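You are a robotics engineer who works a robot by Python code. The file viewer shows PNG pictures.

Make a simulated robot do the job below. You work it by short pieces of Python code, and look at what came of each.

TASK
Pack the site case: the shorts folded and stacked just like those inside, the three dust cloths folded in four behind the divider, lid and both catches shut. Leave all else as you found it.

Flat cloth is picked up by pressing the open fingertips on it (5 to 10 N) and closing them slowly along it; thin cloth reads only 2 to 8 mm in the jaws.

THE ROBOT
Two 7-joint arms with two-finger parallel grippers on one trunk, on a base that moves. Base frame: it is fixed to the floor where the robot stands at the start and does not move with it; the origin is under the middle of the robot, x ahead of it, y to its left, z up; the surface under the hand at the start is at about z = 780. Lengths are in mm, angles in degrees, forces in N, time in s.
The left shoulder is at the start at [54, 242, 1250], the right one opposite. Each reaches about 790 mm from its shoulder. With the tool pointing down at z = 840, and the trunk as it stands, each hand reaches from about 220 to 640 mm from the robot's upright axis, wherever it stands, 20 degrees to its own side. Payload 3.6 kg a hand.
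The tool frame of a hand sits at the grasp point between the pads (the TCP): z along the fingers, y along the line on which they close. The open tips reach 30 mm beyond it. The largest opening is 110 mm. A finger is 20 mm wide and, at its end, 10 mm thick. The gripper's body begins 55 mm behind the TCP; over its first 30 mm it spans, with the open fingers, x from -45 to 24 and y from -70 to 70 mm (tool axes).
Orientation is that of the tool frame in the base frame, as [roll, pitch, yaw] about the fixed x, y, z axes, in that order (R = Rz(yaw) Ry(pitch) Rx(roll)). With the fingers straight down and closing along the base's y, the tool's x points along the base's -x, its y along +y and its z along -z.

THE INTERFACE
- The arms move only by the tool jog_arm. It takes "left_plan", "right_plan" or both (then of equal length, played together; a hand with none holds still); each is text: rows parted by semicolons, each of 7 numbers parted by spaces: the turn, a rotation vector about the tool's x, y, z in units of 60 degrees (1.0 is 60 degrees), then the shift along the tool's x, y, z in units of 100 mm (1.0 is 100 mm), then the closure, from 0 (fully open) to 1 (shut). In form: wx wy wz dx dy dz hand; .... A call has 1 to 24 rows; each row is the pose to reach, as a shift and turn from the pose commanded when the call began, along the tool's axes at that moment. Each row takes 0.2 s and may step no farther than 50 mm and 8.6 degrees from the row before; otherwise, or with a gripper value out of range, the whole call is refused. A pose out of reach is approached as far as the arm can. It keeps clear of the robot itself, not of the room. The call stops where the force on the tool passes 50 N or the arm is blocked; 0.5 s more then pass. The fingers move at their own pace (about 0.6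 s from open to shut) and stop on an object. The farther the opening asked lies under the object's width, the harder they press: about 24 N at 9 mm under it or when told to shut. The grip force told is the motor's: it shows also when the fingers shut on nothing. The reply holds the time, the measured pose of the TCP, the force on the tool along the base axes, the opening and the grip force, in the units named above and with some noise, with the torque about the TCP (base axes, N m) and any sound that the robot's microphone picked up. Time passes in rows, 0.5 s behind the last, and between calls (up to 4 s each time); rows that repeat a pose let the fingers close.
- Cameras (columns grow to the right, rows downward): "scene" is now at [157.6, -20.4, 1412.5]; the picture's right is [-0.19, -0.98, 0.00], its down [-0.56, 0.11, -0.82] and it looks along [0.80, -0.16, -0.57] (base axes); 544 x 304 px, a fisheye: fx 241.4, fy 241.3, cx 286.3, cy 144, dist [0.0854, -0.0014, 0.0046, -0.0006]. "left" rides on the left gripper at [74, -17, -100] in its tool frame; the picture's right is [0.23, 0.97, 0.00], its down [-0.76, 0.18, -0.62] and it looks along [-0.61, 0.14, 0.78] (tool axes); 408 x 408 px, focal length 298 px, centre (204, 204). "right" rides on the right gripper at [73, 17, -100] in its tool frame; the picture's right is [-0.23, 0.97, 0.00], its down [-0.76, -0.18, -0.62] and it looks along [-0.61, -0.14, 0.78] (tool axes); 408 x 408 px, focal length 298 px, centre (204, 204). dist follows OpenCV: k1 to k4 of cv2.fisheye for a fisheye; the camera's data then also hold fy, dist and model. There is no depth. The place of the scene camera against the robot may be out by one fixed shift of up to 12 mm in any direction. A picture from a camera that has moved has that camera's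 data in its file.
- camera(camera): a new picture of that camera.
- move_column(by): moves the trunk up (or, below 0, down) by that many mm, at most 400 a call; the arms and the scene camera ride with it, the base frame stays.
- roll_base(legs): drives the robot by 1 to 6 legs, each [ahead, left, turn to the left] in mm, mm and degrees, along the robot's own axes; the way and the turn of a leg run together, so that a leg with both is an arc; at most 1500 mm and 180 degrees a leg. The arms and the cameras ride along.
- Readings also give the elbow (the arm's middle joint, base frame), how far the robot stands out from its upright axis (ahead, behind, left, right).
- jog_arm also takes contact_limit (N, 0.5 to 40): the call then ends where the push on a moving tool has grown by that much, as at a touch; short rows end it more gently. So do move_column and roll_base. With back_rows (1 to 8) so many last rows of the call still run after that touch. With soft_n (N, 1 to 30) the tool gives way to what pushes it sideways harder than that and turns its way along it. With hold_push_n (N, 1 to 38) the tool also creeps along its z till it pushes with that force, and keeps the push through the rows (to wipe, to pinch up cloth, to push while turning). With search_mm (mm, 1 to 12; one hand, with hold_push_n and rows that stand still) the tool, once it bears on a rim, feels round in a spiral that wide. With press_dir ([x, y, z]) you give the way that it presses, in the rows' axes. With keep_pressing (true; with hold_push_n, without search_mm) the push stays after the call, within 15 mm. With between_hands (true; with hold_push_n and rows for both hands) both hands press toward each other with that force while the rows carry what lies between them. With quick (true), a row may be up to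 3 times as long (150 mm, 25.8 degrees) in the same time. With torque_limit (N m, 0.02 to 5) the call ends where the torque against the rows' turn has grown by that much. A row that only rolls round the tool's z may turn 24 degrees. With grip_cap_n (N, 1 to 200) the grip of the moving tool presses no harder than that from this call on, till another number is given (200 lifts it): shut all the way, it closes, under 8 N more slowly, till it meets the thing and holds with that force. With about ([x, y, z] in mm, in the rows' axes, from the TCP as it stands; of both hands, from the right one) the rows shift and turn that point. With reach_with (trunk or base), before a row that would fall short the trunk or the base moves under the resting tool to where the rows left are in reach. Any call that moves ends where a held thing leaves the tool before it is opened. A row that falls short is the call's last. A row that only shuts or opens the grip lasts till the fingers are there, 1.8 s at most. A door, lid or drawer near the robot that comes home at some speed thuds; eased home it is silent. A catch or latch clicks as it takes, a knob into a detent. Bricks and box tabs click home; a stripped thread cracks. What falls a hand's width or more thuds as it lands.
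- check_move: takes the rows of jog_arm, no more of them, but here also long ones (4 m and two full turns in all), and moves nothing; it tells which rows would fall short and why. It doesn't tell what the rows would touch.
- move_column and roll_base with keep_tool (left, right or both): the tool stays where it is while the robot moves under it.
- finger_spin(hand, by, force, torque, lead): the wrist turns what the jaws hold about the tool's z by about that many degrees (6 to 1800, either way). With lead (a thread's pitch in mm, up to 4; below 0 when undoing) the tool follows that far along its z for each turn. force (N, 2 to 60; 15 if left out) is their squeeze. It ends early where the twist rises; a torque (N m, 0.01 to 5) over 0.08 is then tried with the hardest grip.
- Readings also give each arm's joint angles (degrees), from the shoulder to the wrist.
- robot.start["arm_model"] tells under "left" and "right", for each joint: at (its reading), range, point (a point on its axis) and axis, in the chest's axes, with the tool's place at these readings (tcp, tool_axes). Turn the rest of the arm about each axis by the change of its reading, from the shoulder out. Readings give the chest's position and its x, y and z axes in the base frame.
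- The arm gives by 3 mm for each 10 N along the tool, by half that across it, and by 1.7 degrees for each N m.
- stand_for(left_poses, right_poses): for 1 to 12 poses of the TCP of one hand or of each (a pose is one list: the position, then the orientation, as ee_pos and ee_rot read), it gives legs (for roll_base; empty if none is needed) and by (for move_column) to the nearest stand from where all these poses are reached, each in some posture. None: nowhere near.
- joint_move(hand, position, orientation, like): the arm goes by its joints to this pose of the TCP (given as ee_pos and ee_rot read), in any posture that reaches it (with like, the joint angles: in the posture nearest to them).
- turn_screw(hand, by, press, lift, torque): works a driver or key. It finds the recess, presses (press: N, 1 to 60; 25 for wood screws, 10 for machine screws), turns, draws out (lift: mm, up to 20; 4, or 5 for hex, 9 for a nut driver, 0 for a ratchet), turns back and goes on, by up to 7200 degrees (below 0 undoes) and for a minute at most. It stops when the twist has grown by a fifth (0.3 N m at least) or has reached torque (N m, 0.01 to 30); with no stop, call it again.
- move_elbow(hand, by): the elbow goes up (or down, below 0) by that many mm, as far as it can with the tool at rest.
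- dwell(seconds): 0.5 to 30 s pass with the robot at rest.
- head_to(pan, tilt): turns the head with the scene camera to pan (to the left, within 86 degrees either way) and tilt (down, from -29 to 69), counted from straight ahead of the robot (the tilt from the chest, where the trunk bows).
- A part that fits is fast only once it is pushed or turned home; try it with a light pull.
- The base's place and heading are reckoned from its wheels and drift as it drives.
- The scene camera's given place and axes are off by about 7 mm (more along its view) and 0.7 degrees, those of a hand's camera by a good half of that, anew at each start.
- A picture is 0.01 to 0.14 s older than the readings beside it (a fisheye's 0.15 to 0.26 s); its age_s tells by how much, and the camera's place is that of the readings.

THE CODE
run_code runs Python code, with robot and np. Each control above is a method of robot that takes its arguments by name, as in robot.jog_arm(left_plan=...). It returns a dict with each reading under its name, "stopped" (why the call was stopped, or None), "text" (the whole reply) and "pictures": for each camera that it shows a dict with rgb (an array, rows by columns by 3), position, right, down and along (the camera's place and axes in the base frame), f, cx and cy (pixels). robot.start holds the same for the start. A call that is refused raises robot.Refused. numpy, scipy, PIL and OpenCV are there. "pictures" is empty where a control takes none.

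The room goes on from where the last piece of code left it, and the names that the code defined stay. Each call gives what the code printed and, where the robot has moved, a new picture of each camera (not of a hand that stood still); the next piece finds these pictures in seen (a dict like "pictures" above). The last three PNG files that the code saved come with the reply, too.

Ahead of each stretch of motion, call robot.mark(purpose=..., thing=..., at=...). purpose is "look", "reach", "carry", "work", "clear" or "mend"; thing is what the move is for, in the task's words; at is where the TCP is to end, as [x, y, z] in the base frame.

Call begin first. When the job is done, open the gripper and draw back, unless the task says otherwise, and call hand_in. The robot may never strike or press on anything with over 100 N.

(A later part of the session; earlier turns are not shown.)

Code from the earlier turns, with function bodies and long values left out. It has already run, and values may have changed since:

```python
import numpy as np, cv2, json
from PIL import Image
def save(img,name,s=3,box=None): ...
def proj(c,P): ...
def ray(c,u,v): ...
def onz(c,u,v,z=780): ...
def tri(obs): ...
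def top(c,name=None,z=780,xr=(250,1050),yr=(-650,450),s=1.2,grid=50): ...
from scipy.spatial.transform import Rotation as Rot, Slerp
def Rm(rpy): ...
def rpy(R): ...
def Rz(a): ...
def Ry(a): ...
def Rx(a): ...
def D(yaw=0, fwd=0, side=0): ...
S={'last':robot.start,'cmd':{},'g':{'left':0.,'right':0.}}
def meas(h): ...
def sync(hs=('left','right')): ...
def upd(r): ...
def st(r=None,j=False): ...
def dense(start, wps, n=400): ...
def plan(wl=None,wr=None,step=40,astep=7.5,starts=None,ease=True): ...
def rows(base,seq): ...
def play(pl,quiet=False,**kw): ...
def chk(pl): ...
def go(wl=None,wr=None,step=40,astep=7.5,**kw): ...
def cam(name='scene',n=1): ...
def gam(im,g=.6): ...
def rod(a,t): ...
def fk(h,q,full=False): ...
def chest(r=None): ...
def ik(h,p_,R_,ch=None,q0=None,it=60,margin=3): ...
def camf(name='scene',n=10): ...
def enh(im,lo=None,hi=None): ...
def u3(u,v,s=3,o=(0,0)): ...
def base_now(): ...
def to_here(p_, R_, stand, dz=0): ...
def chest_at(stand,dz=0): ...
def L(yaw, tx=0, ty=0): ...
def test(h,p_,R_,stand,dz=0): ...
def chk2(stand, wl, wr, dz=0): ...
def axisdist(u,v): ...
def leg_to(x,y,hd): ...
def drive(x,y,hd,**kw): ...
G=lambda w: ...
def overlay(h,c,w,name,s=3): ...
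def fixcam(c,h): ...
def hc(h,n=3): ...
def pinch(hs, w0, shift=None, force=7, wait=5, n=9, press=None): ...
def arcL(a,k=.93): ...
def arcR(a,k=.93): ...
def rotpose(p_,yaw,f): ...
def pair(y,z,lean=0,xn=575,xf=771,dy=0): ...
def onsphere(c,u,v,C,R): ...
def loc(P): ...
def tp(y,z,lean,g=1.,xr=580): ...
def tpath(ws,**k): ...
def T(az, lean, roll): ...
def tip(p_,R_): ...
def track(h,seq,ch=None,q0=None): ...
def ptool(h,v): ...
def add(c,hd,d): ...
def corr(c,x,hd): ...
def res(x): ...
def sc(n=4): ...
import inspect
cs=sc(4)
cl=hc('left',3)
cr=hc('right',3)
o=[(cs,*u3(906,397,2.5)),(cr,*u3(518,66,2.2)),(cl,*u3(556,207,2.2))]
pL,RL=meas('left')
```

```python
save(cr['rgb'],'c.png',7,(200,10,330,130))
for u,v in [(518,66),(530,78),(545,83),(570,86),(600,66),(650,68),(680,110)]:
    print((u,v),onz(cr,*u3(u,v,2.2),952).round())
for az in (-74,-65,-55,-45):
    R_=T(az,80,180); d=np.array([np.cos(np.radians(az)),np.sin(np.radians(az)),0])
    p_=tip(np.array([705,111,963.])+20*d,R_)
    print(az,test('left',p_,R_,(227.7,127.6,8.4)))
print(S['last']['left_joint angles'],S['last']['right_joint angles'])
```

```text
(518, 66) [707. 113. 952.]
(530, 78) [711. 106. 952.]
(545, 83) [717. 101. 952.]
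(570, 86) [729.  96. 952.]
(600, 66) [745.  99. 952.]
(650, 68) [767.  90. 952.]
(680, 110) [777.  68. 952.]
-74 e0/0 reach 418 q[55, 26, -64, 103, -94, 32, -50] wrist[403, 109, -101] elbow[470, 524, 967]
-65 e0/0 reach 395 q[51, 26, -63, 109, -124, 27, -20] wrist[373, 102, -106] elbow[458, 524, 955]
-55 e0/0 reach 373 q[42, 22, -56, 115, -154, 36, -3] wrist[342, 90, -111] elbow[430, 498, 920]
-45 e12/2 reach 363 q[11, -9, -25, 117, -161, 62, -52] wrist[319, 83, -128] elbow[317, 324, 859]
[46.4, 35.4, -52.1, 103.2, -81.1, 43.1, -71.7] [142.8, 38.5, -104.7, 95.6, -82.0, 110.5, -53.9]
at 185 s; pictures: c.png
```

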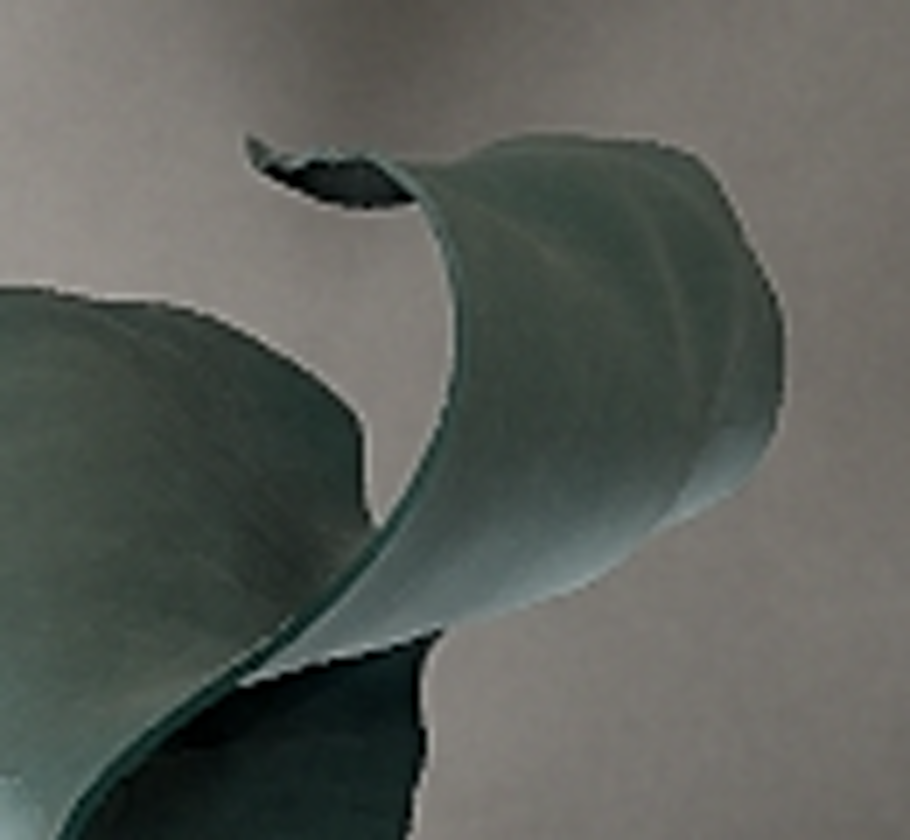

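```python
az=-62; R_=T(az,80,180); d=np.array([np.cos(np.radians(az)),np.sin(np.radians(az)),0]); n_=np.array([-d[1],d[0],0])
C=np.array([705.5,111,964.])
p1=tip(C-22*d+3*n_+[0,0,2],R_); p2=tip(C+21*d+3*n_,R_)
pl=plan([(p1,R_,G(40)),(p2,R_,G(40))],None,step=[30,18]); r=chk(pl)
if 'short' not in r['text']:
    robot.mark(purpose='reach',thing='dust cloth (teal), second corner',at=p2.round().tolist())
    play(pl)
    cl=hc('left',2); cr=hc('right',2); cs=sc(2)
    save(cl['rgb'],'b.png',2.2); save(cr['rgb'],'c.png',4,(130,0,350,200)); save(cs['rgb'],'a.png',6,(280,90,460,230))
```

```text
6 rows: every row is in reach
t 186.6 stopped: None
  left [703.5, 120.1, 968.8] [-177.7, -80.0, -64.4] F [2.7, -1.1, -2.1] w 41.2 gf 0.0 
  right [692.2, 41.9, 1218.1] [-174.0, -11.7, 82.4] F [-0.3, 0.0, -0.1] w 2.0 gf 24.6
at 187 s; pictures: scene, left, b.png, c.png, a.png
```

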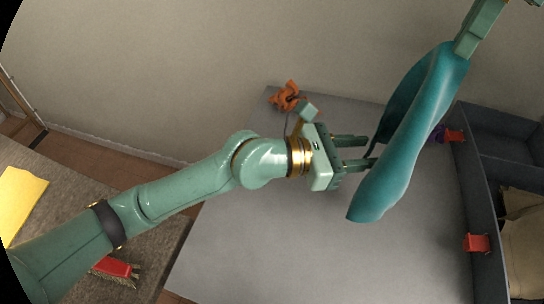

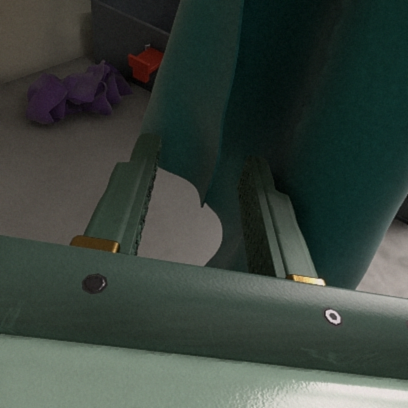

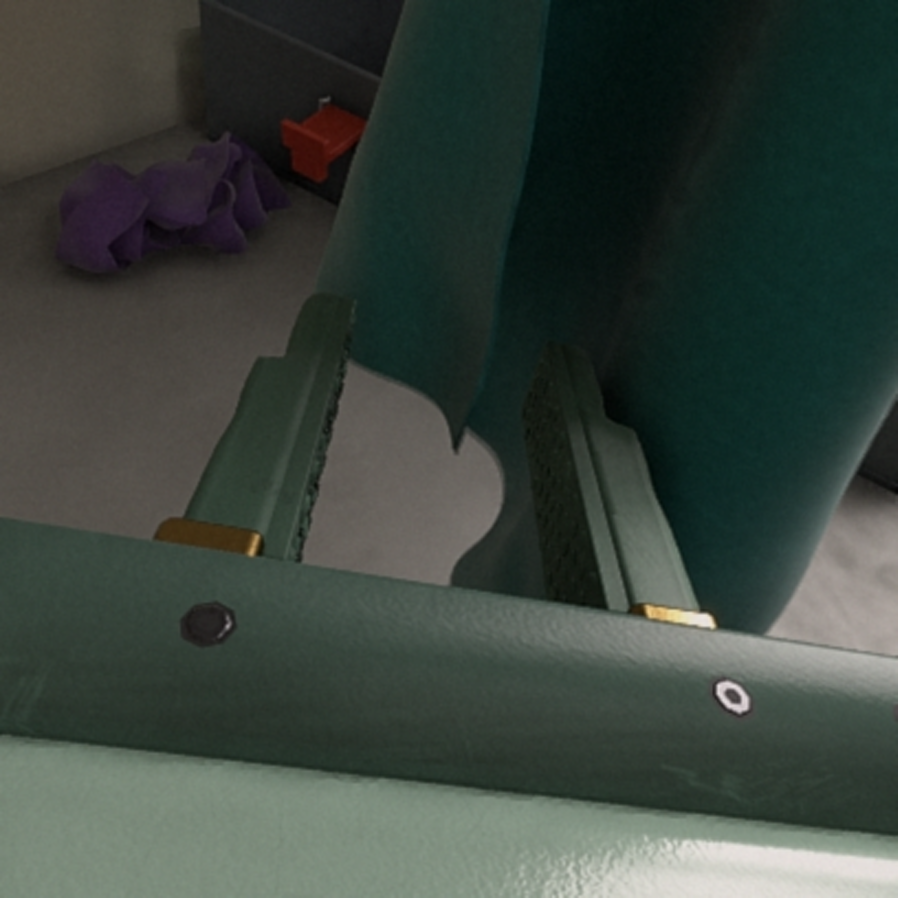

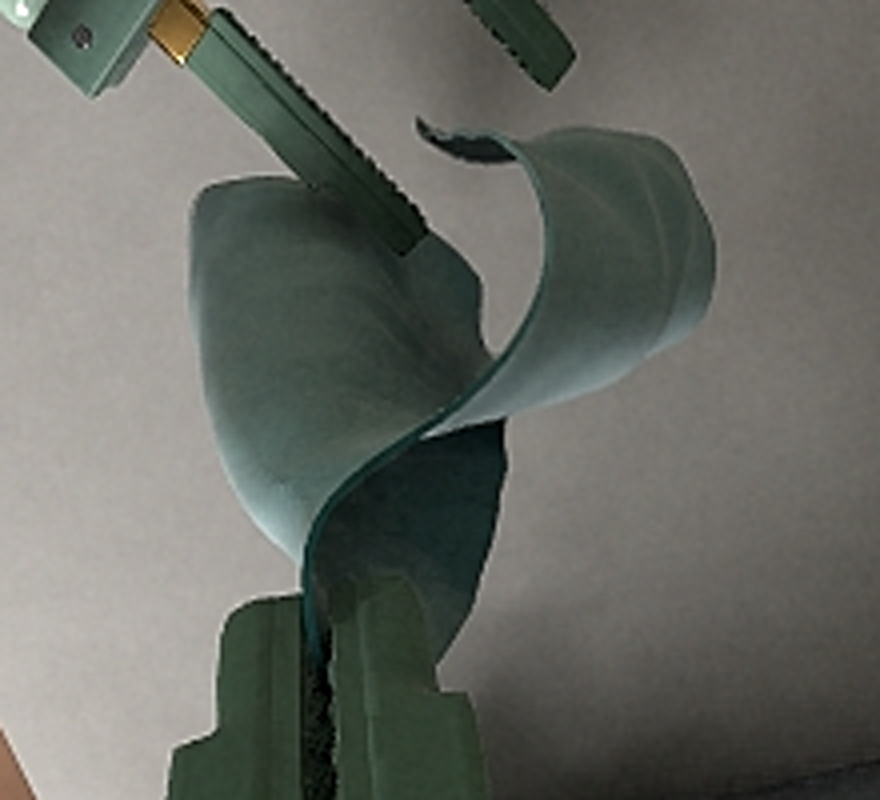

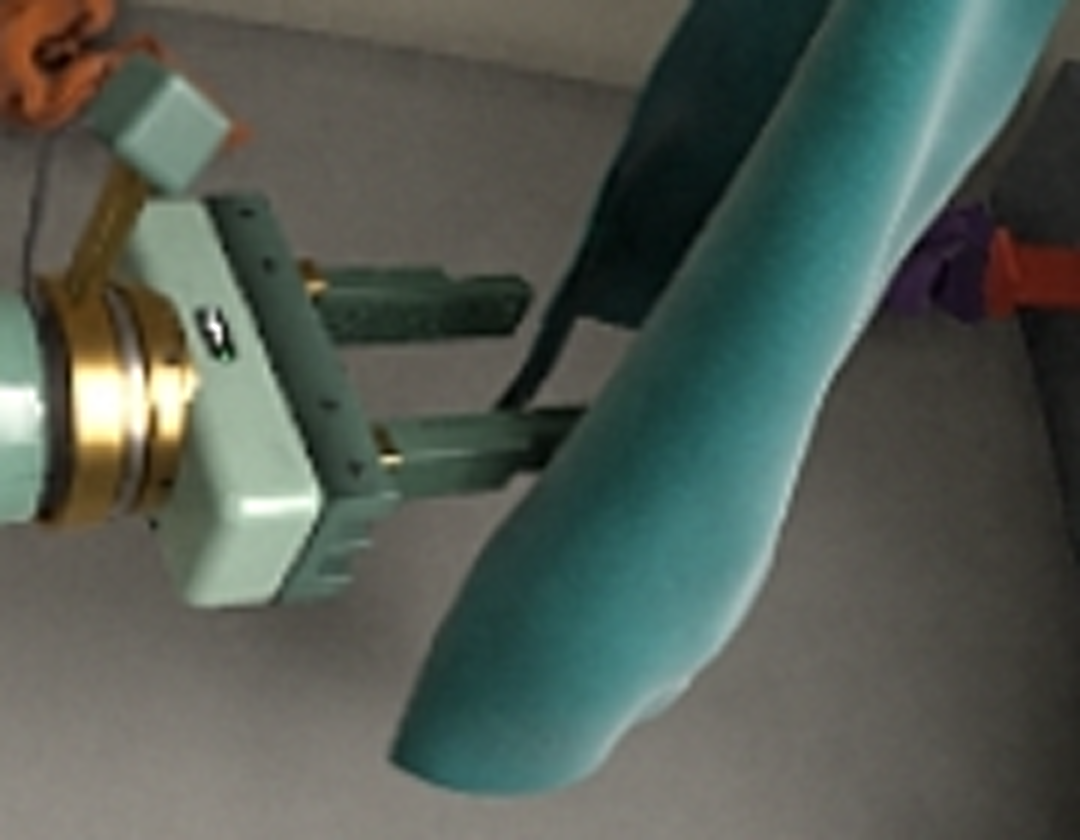

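```python
P,e=tri([(cl,*u3(456,451,2.2)),(cr,*u3(418,118,4,(130,0)))]); pL,RL=meas('left'); print(P,e,RL.T@(P-pL))
pt=RL.T@(P-pL)
```

```text
[704.16845814 112.81028717 959.99982454] [array([-4.5, -1.2]), array([-1.7,  1.5])] [-7.4747455   2.87745614  8.17791315]
at 187 s; pictures: none, as the robot has not moved
```

```python
robot.mark(purpose='reach',thing='dust cloth (teal), second corner',at=S['cmd']['left'][0].round().tolist())
pL,RL=S['cmd']['left']
play({'left':[(pL,RL,G(24)),(pL,RL,G(10)),(pL,RL,1.),(pL,RL,1.)]})
def RP(h,fwd,out,phi=8):
    s=1 if h=='left' else -1
    return Rz(phi)@Ry(-fwd)@Rx(-s*out)@D(90*s)
tl=ptool('left',[0,0,30]); tr=ptool('right',[0,0,30]); print(tl,tr)
trs=[np.array(v,float) for v in ([675,52,1170],[650,56,1140],[630,60,1115])]
rel=[np.array(v,float) for v in ([10,145,-150],[-15,200,-70],[-31,220,0])]
RLs=[T(-70,58,180),T(-77,38,180),RP('left',0,25)]
R0_=S['cmd']['right'][1]; sl=Slerp([0,1],Rot.from_matrix([R0_,RP('right',0,25)]))
RRs=[sl(t).as_matrix() for t in (.35,.7,1)]
wl=[(tip(a+b,R_),R_,1) for a,b,R_ in zip(trs,rel,RLs)]; wr=[(tip(a,R_),R_,1) for a,R_ in zip(trs,RRs)]
pl=plan(wl,wr,step=28,astep=6); r=chk(pl)
print([round(np.linalg.norm((a[0]+30*a[1][:,2])-(b[0]+30*b[1][:,2]))) for a,b in zip(pl['left'],pl['right'])])
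q,w,pts=track('left',pl['left']); print(q.round(),w,pts[3].round())
q,w,pts=track('right',pl['right']); print(q.round(),w,pts[3].round())
cl=hc('left',2); save(cl['rgb'],'b.png',2.2)
```

```text
t 188.5 stopped: None
  left [703.8, 120.1, 968.7] [-178.2, -80.0, -63.8] F [2.7, -1.1, -1.8] w 1.9 gf 24.4 
  right [692.2, 41.8, 1218.0] [-174.0, -11.7, 82.4] F [-0.3, -0.1, -0.1] w 2.0 gf 24.1 
[717.6830222   94.02031155 963.49312522] [ 689.89188269   48.21188033 1188.78424423]
12 rows: every row is in reach
[228, 221, 215, 212, 209, 208, 209, 210, 212, 215, 219, 222]
[ 105.   45.  -65.  121. -101.  106.  -43.] 0.05185937719685452 [ 479.  614. 1197.]
[132.  53. -98. 122. -79.  86. -47.] 0.26807727164455214 [ 553. -304. 1274.]
at 189 s; pictures: scene, left, b.png
```

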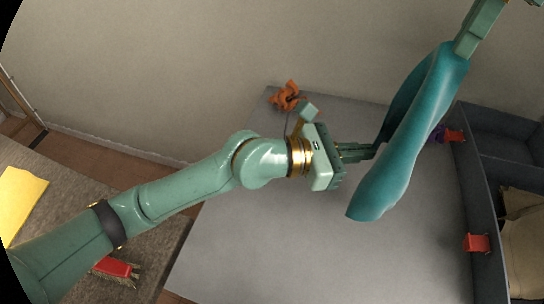

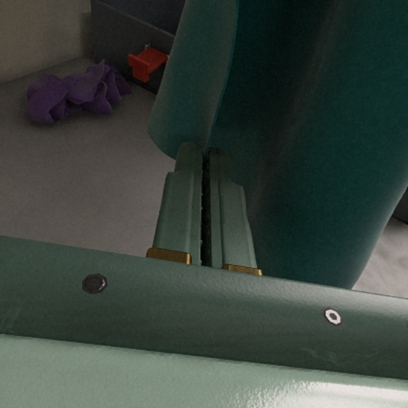

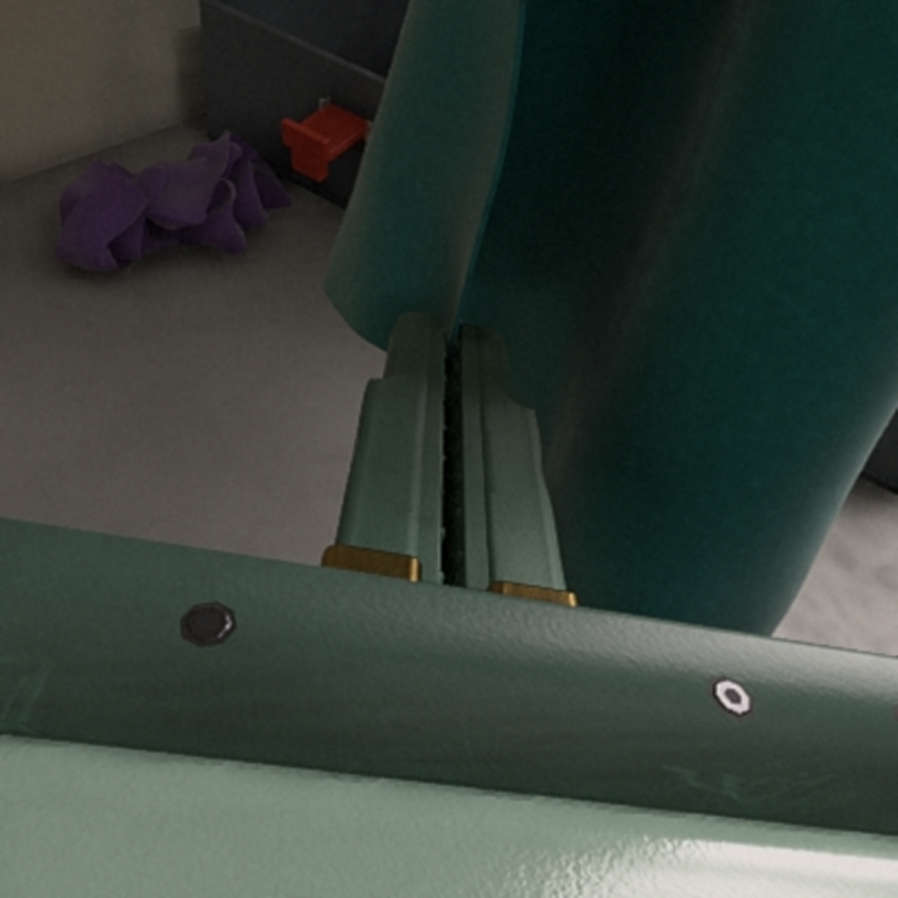

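```python
robot.mark(purpose='work',thing='dust cloth (teal), spread it by two corners',at=wl[-1][0].round().tolist())
play(pl)
cs=sc(3); cl=hc('left',2); cr=hc('right',2); save(cs['rgb'],'a.png',2.5); save(cl['rgb'],'b.png',2); save(cr['rgb'],'c.png',2)
```

```text
t 191.6 stopped: None
  left [596.6, 292.2, 1142.3] [-179.9, -24.5, -82.1] F [0.7, -0.1, -0.9] w 1.9 gf 23.9 
  right [631.4, 46.1, 1141.1] [179.8, -25.1, 98.2] F [-0.4, -0.1, 0.1] w 2.0 gf 24.4
at 192 s; pictures: scene, right, left, a.png, b.png, c.png
```

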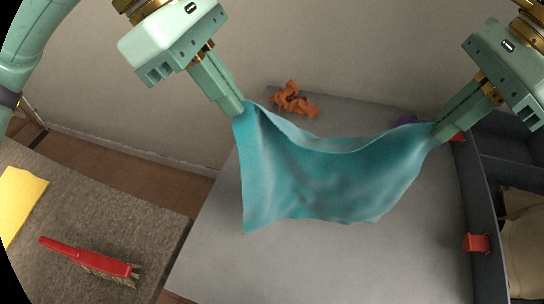

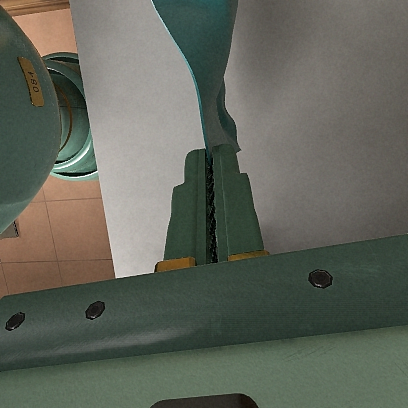

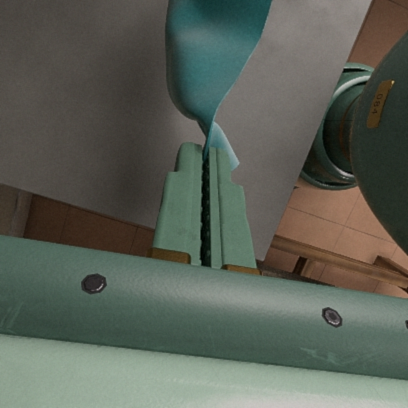

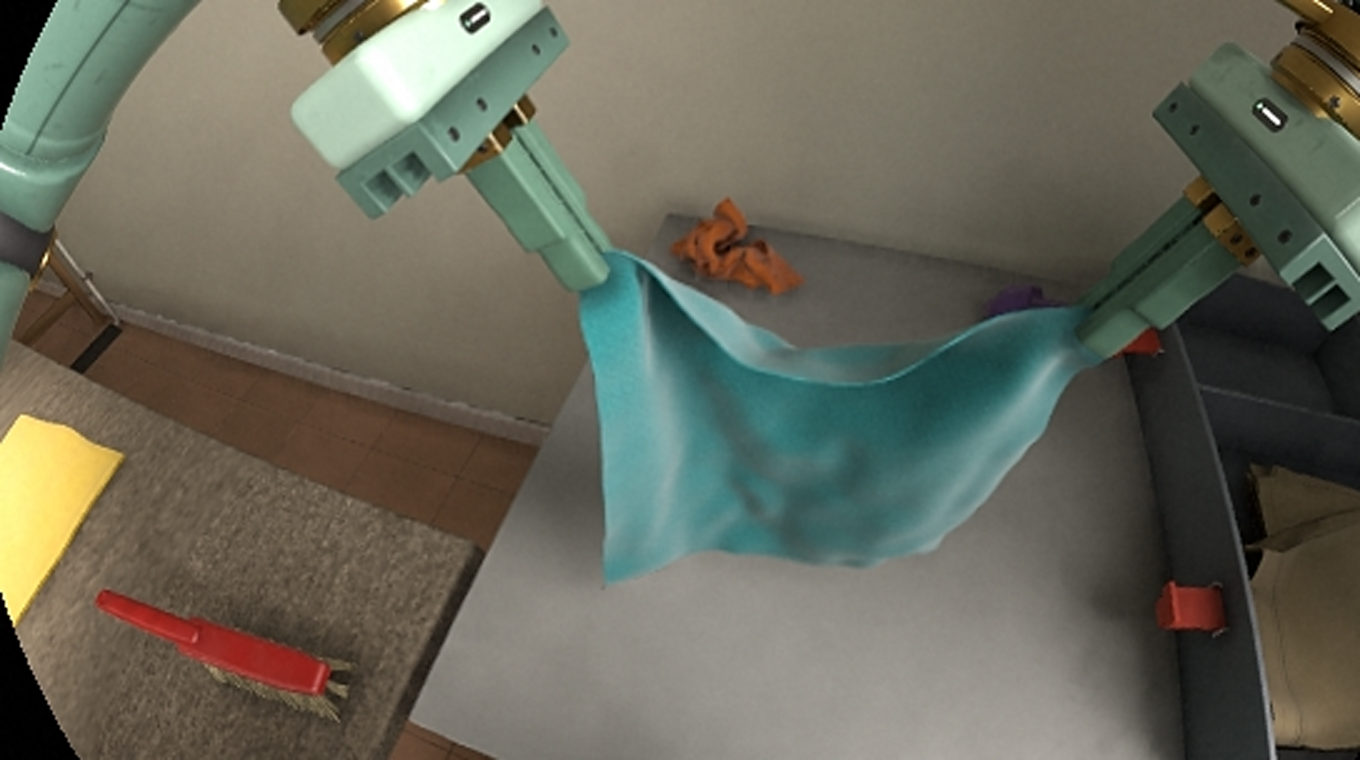

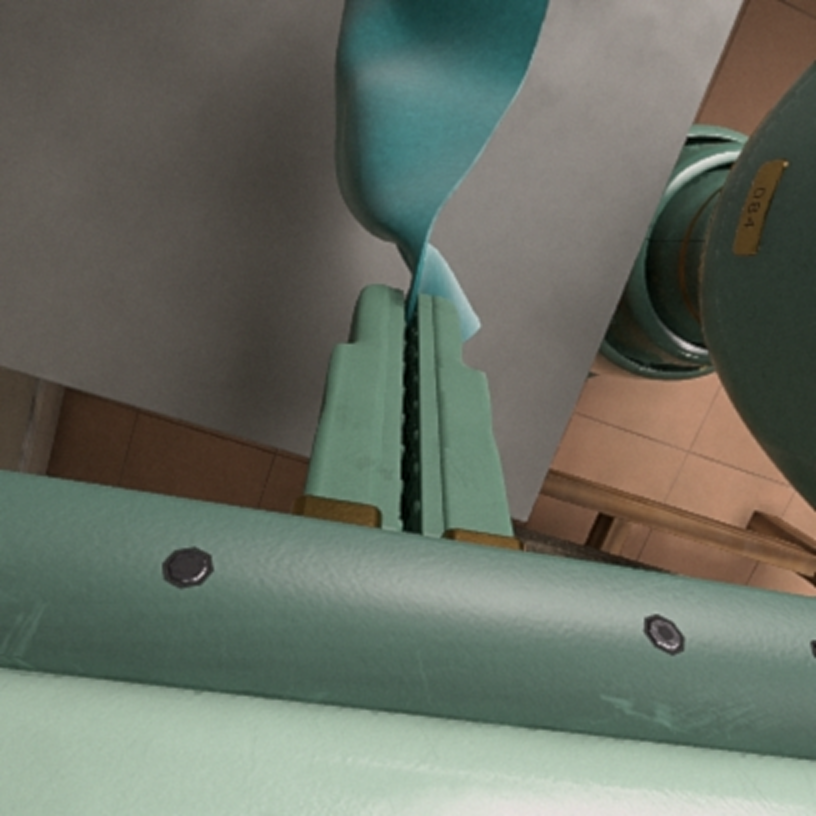

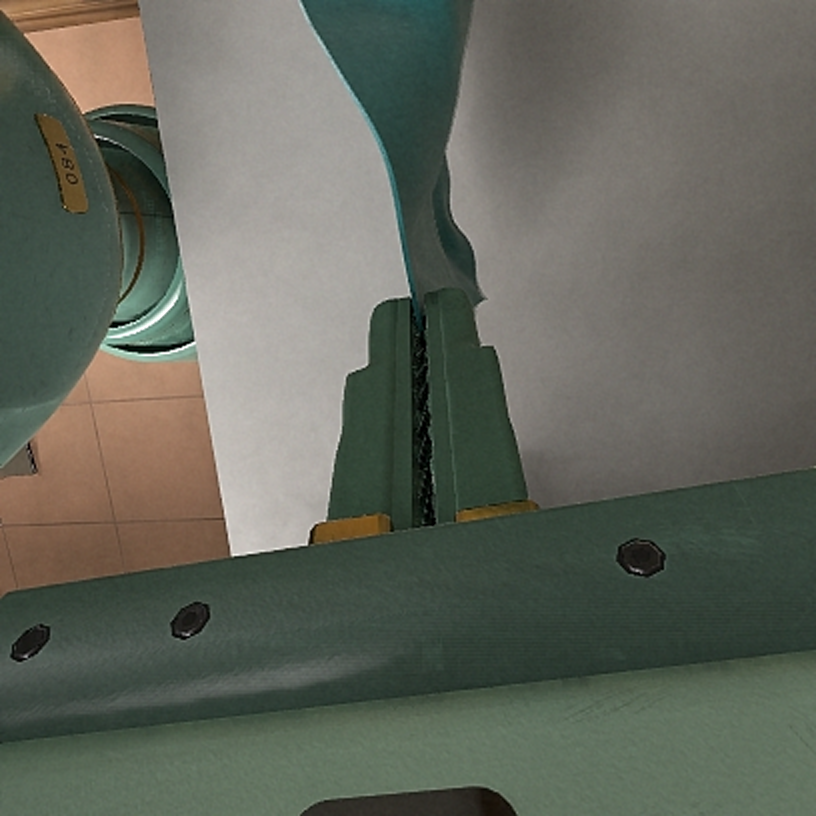

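```python
A,e=tri([(cs,*u3(604,586,2.5)),(cl,*u3(481,326,2))]); print(A,e)
B,e=tri([(cs,*u3(937,547,2.5)),(cr,*u3(485,299,2))]); print(B,e)
tl=ptool('left',[0,0,30]); tr=ptool('right',[0,0,30]); print(tl,tr,np.linalg.norm(A-B),np.linalg.norm(A-tl),np.linalg.norm(B-tr))
# top edge: match scene curve with hand-cam curves
sp=np.array([(612,252),(640,258),(680,296),(720,335),(760,366),(800,380),(850,385),(900,374),(940,348),(980,322),(1030,311),(1080,308)],float)
from scipy.interpolate import interp1d
tt=np.linspace(0,1,len(sp)); f=interp1d(tt,sp,axis=0,kind='cubic'); dense_=f(np.linspace(0,1,200))
for c,pts in ((cl,[(412,320),(425,255),(450,195),(490,130),(525,70),(548,0)]),(cr,[(415,310),(400,240),(385,165),(355,95),(325,45),(302,0)])):
    for u,v in pts:
        best=min((np.abs(np.array(tri([(cs,*u3(a,b,2.5)),(c,*u3(u,v,2))])[1])).sum(),i) for i,(a,b) in enumerate(dense_))
        P=tri([(cs,*u3(*dense_[best[1]],2.5)),(c,*u3(u,v,2))])[0]; print((u,v),P.round(),round(best[0],1))
```

```text
[526.26556194 282.85237363 904.49694181] [array([ 1.9, -0.2]), array([0.3, 2.7])]
[651.35099272  48.51420595 832.74963527] [array([0.2, 0.1]), array([ 0.1, -0.3])]
[ 598.36178006  279.88448791 1115.00120345] [ 629.68856663   58.71073447 1113.93310154] 275.15162696892247 222.5280143721007 282.2009418830193
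(412, 320) [ 599.  275. 1132.] 3.9
(425, 255) [ 601.  262. 1131.] 0.4
(450, 195) [ 599.  247. 1120.] 0.5
(490, 130) [ 593.  227. 1105.] 0.2
(525, 70) [ 588.  208. 1094.] 0.3
(548, 0) [ 587.  187. 1086.] 0.7
(415, 310) [ 629.   64. 1126.] 0.8
(400, 240) [ 626.   80. 1122.] 1.1
(385, 165) [ 623.   97. 1117.] 0.3
(355, 95) [ 616.  116. 1103.] 0.2
(325, 45) [ 606.  134. 1087.] 0.0
(302, 0) [ 599.  147. 1081.] 0.6
at 192 s; pictures: none, as the robot has not moved
```

```python
cs=sc(3); cl=hc('left',2); cr=hc('right',2); save(cs['rgb'],'a.png',2.5); save(cl['rgb'],'b.png',2); save(cr['rgb'],'c.png',2)
```

```text
at 194 s; pictures: a.png, b.png, c.png
```

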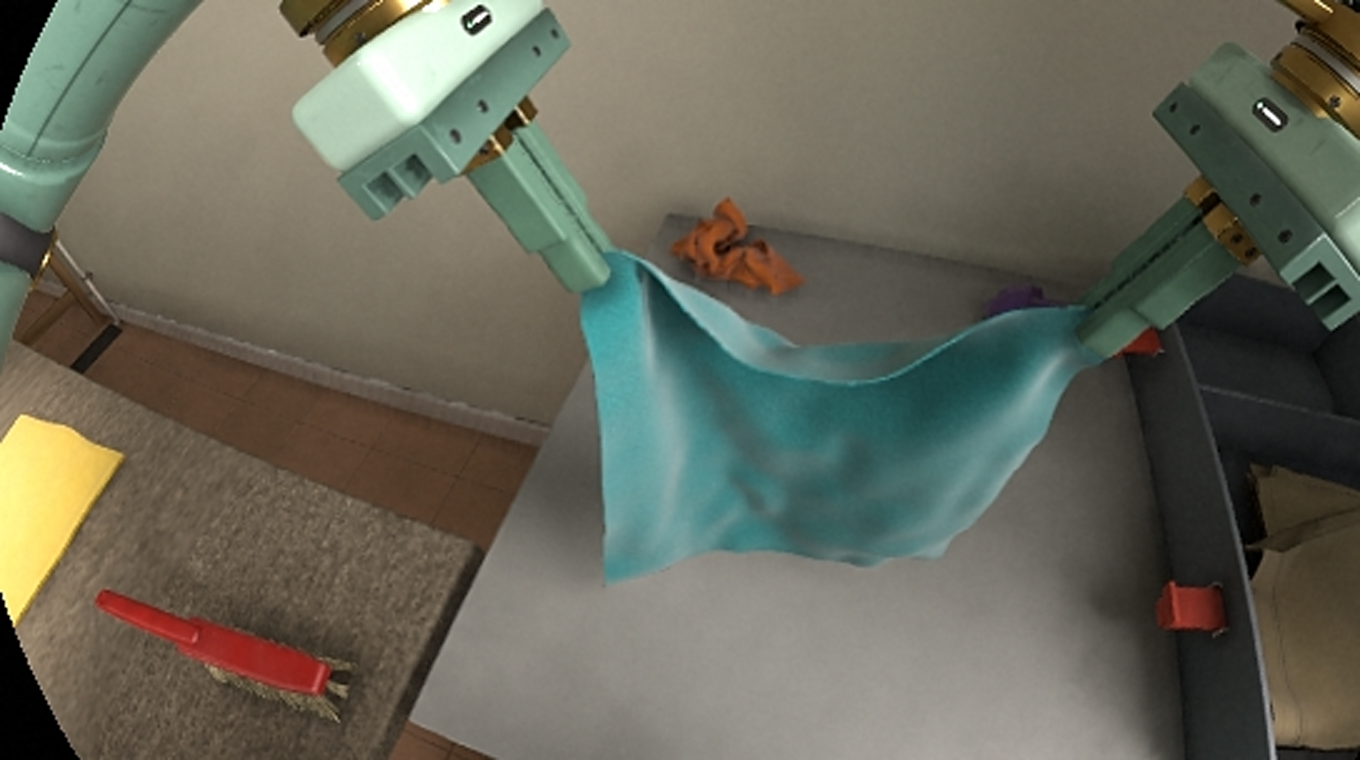

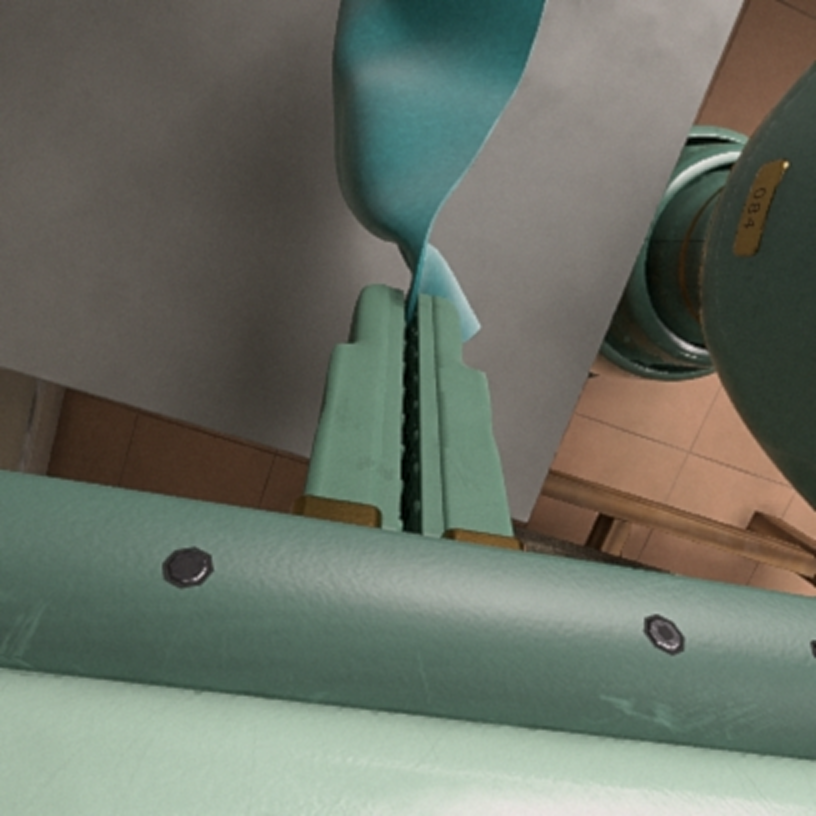

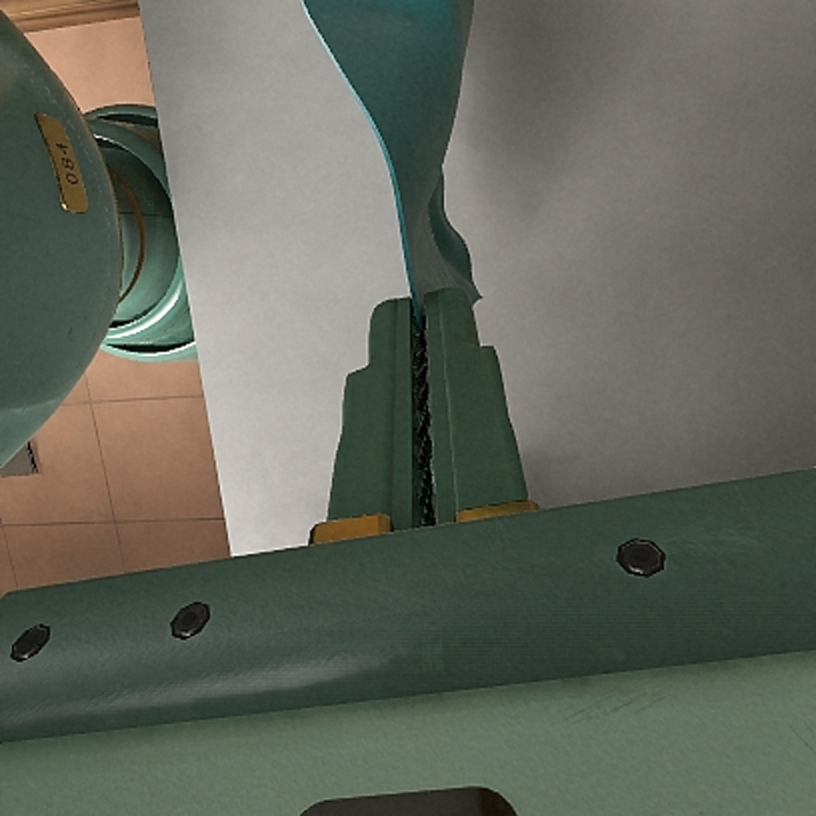

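```python
def draw(c,lines,name,s=2.5,box=None):
    im=cv2.resize(np.ascontiguousarray(c['rgb']),None,fx=s,fy=s,interpolation=cv2.INTER_CUBIC)
    for P,col in lines:
        uv=(proj(c,np.array(P,float))+.5)*s-.5
        uv=uv[~np.isnan(uv).any(1)]
        for a in uv: cv2.circle(im,tuple(int(round(x)) for x in a),2,col,-1)
    if box is not None: im=im[int(box[1]*s):int(box[3]*s),int(box[0]*s):int(box[2]*s)]
    Image.fromarray(im).save(name)
zs=np.arange(1115,825,-20)
l1=[[598,290,z] for z in zs]; l2=[[630,48,z] for z in zs]
r1=[onz(cs,*u3(606,585,2.5),z) for z in (830,850,870,890,910)]; print(np.round(r1))
r2=[onz(cl,*u3(481,327,2),z) for z in (830,850,870,890,910)]; print(np.round(r2))
draw(cs,[(l1,(255,0,0)),(l2,(255,0,0)),(r2,(255,255,0))],'a.png'); draw(cl,[(l1,(255,0,0)),(r1,(255,255,0))],'b.png',2)
print(cs['position'],cl['position'])
```

```text
[[549. 307. 830.]
 [543. 301. 850.]
 [537. 295. 870.]
 [530. 289. 890.]
 [524. 283. 910.]]
[[509. 283. 830.]
 [514. 282. 850.]
 [519. 281. 870.]
 [524. 281. 890.]
 [529. 280. 910.]]
[ 406.35463559  167.08654906 1299.78330413] [ 616.357713    268.23154945 1263.70904266]
at 194 s; pictures: a.png, b.png
```

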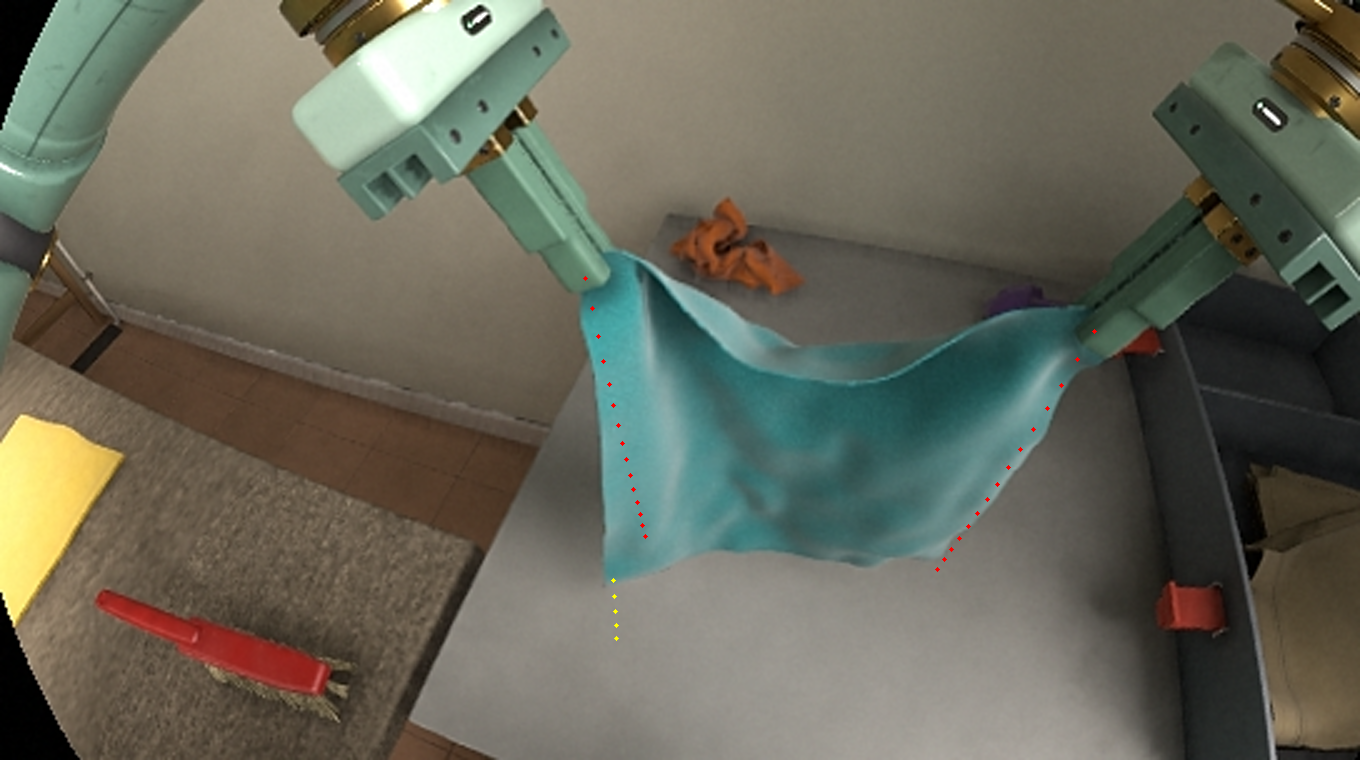

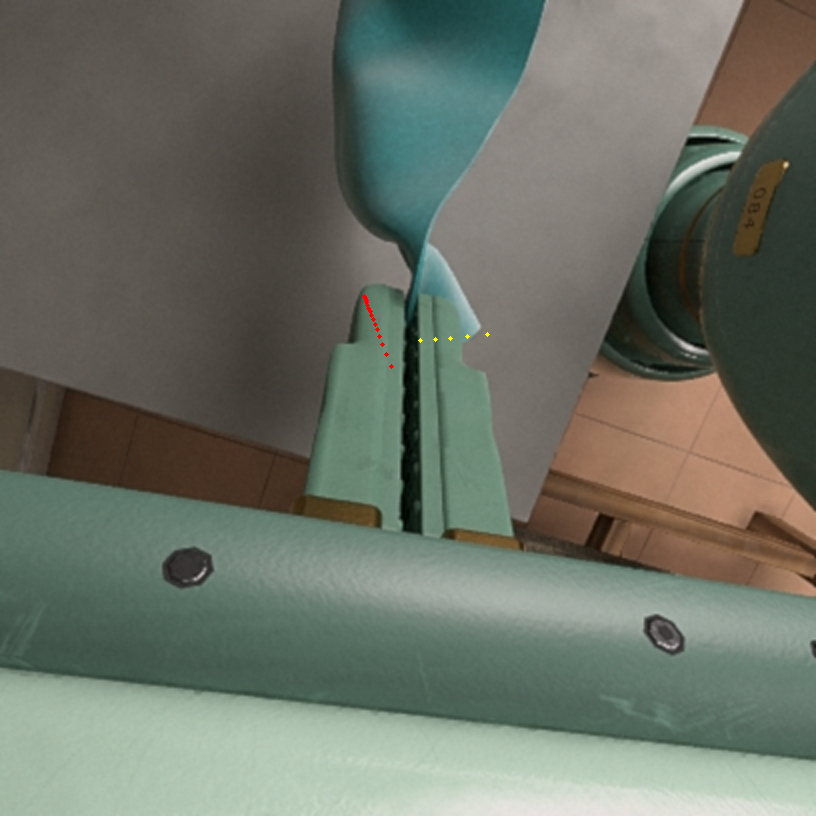

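```python
ey=Rz(8)@np.array([0,1.,0]); ex=Rz(8)@np.array([1.,0,0])
pL,RL=S['cmd']['left']; pR,RR=S['cmd']['right']
robot.mark(purpose='work',thing='dust cloth (teal), spread it by two corners',at=(pL+13*ey).round().tolist())
go([(pL+13*ey,RL,1)],[(pR-13*ey,RR,1)],step=6)
```

```text
t 195.0 stopped: None
  left [595.2, 305.5, 1141.9] [-179.9, -24.7, -82.1] F [0.3, -0.1, -0.5] w 1.9 gf 24.1 
  right [633.8, 33.1, 1141.0] [179.8, -25.1, 98.2] F [-0.7, 0.1, -0.2] w 2.0 gf 23.4
at 195 s; pictures: scene, right, left
```

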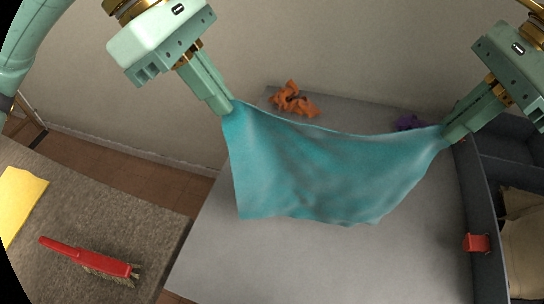

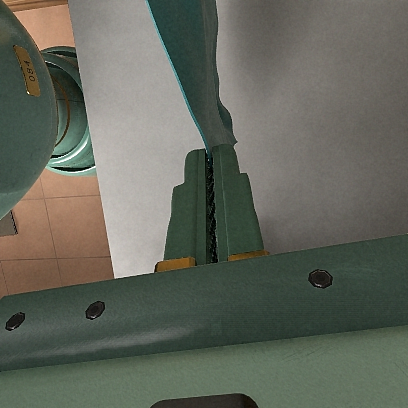

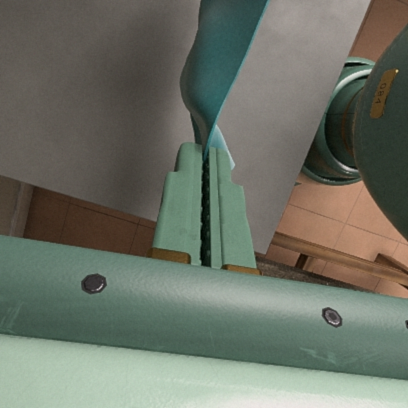

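```python
cs=sc(3); cl=hc('left',2); cr=hc('right',2); save(cs['rgb'],'a.png',2.5); save(cl['rgb'],'b.png',2); save(cr['rgb'],'c.png',2)
```

```text
at 196 s; pictures: a.png, b.png, c.png
```

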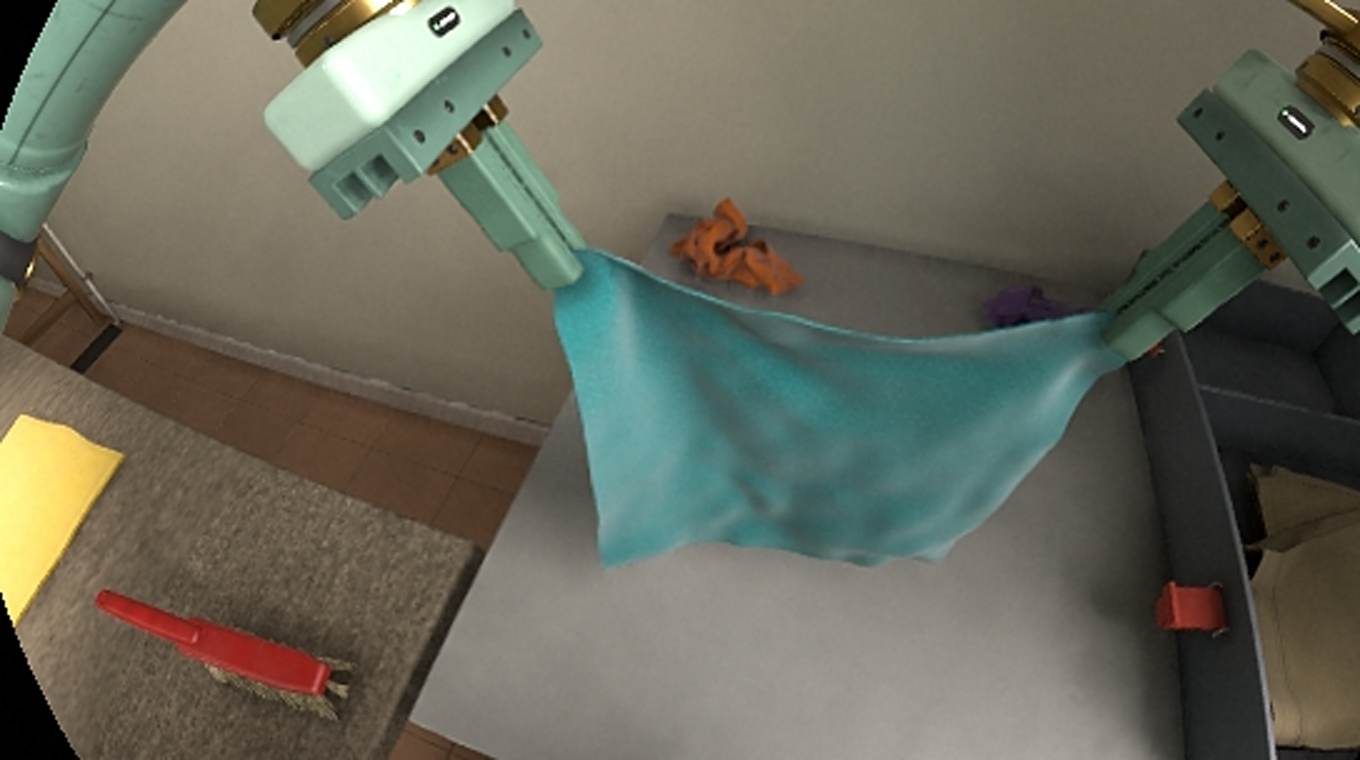

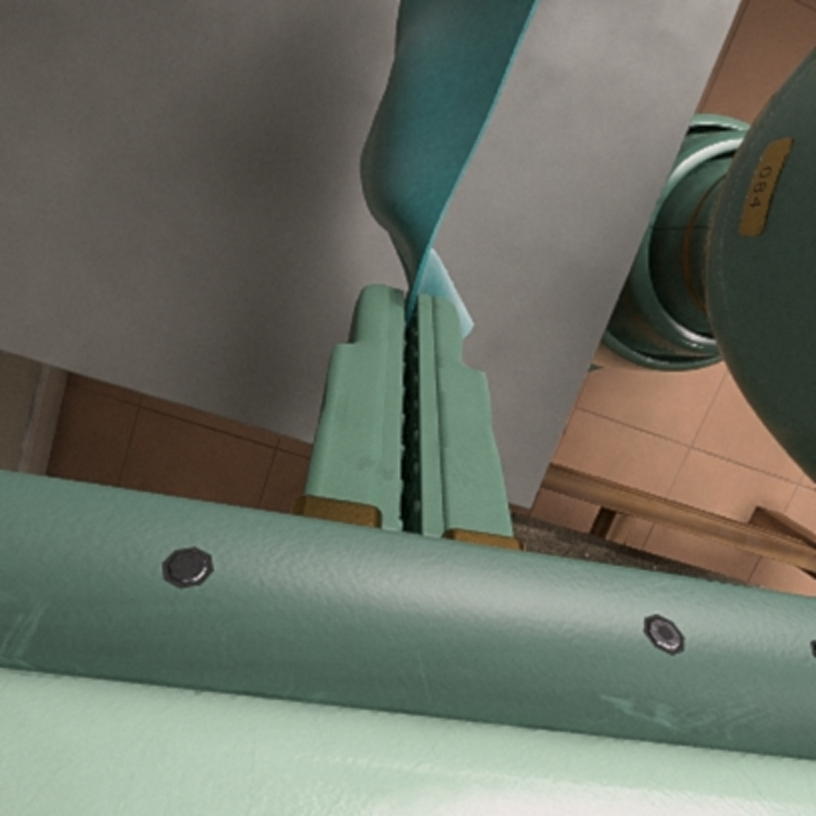

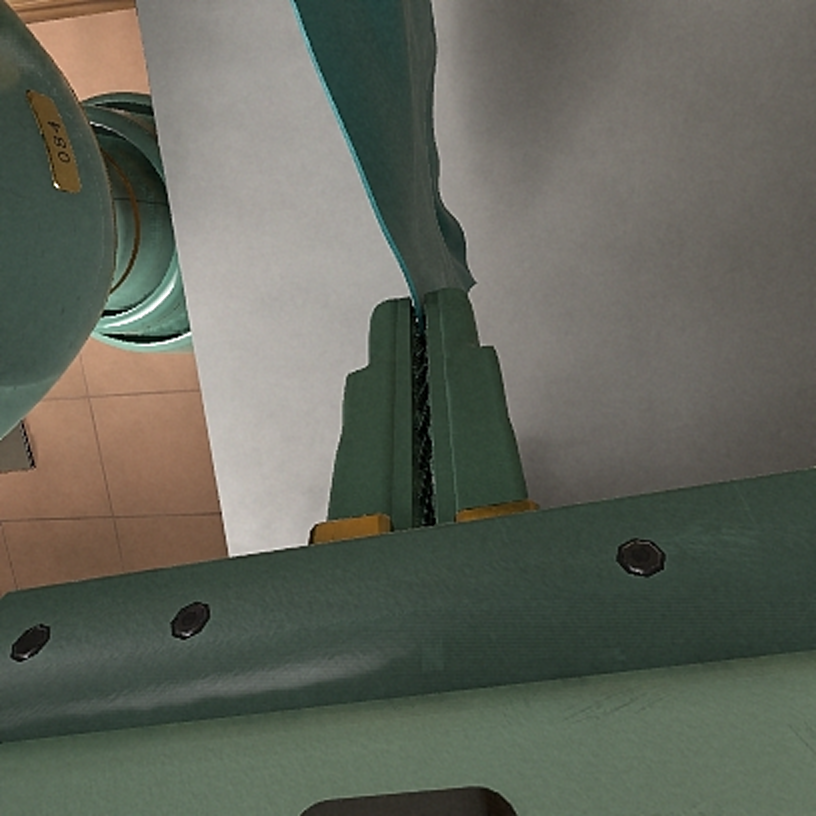

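```python
A,e=tri([(cs,*u3(602,567,2.5)),(cl,*u3(474,327,2))]); print(A,e)
B,e=tri([(cs,*u3(940,560,2.5)),(cr,*u3(476,287,2))]); print(B,e)
tl=ptool('left',[0,0,30]); tr=ptool('right',[0,0,30]); print(tl,tr,np.linalg.norm(A-B),np.linalg.norm(A-tl),np.linalg.norm(B-tr),np.linalg.norm(tl-tr))
save(cs['rgb'],'a.png',6,(210,90,460,240)); save(cl['rgb'],'b.png',8,(170,80,270,190))
```

```text
[533.3530738  291.79422963 914.47946052] [array([-1.7,  0.1]), array([-0.1, -2.4])]
[647.2412845   42.35596936 818.80941844] [array([-0.3, -0.2]), array([-0.3,  0.6])]
[ 596.97486681  293.09017676 1114.64479619] [ 632.08856663   45.71073447 1113.83310154] 290.41819360329544 210.03707678768905 295.4316044382369 249.86039948205956
at 196 s; pictures: a.png, b.png
```

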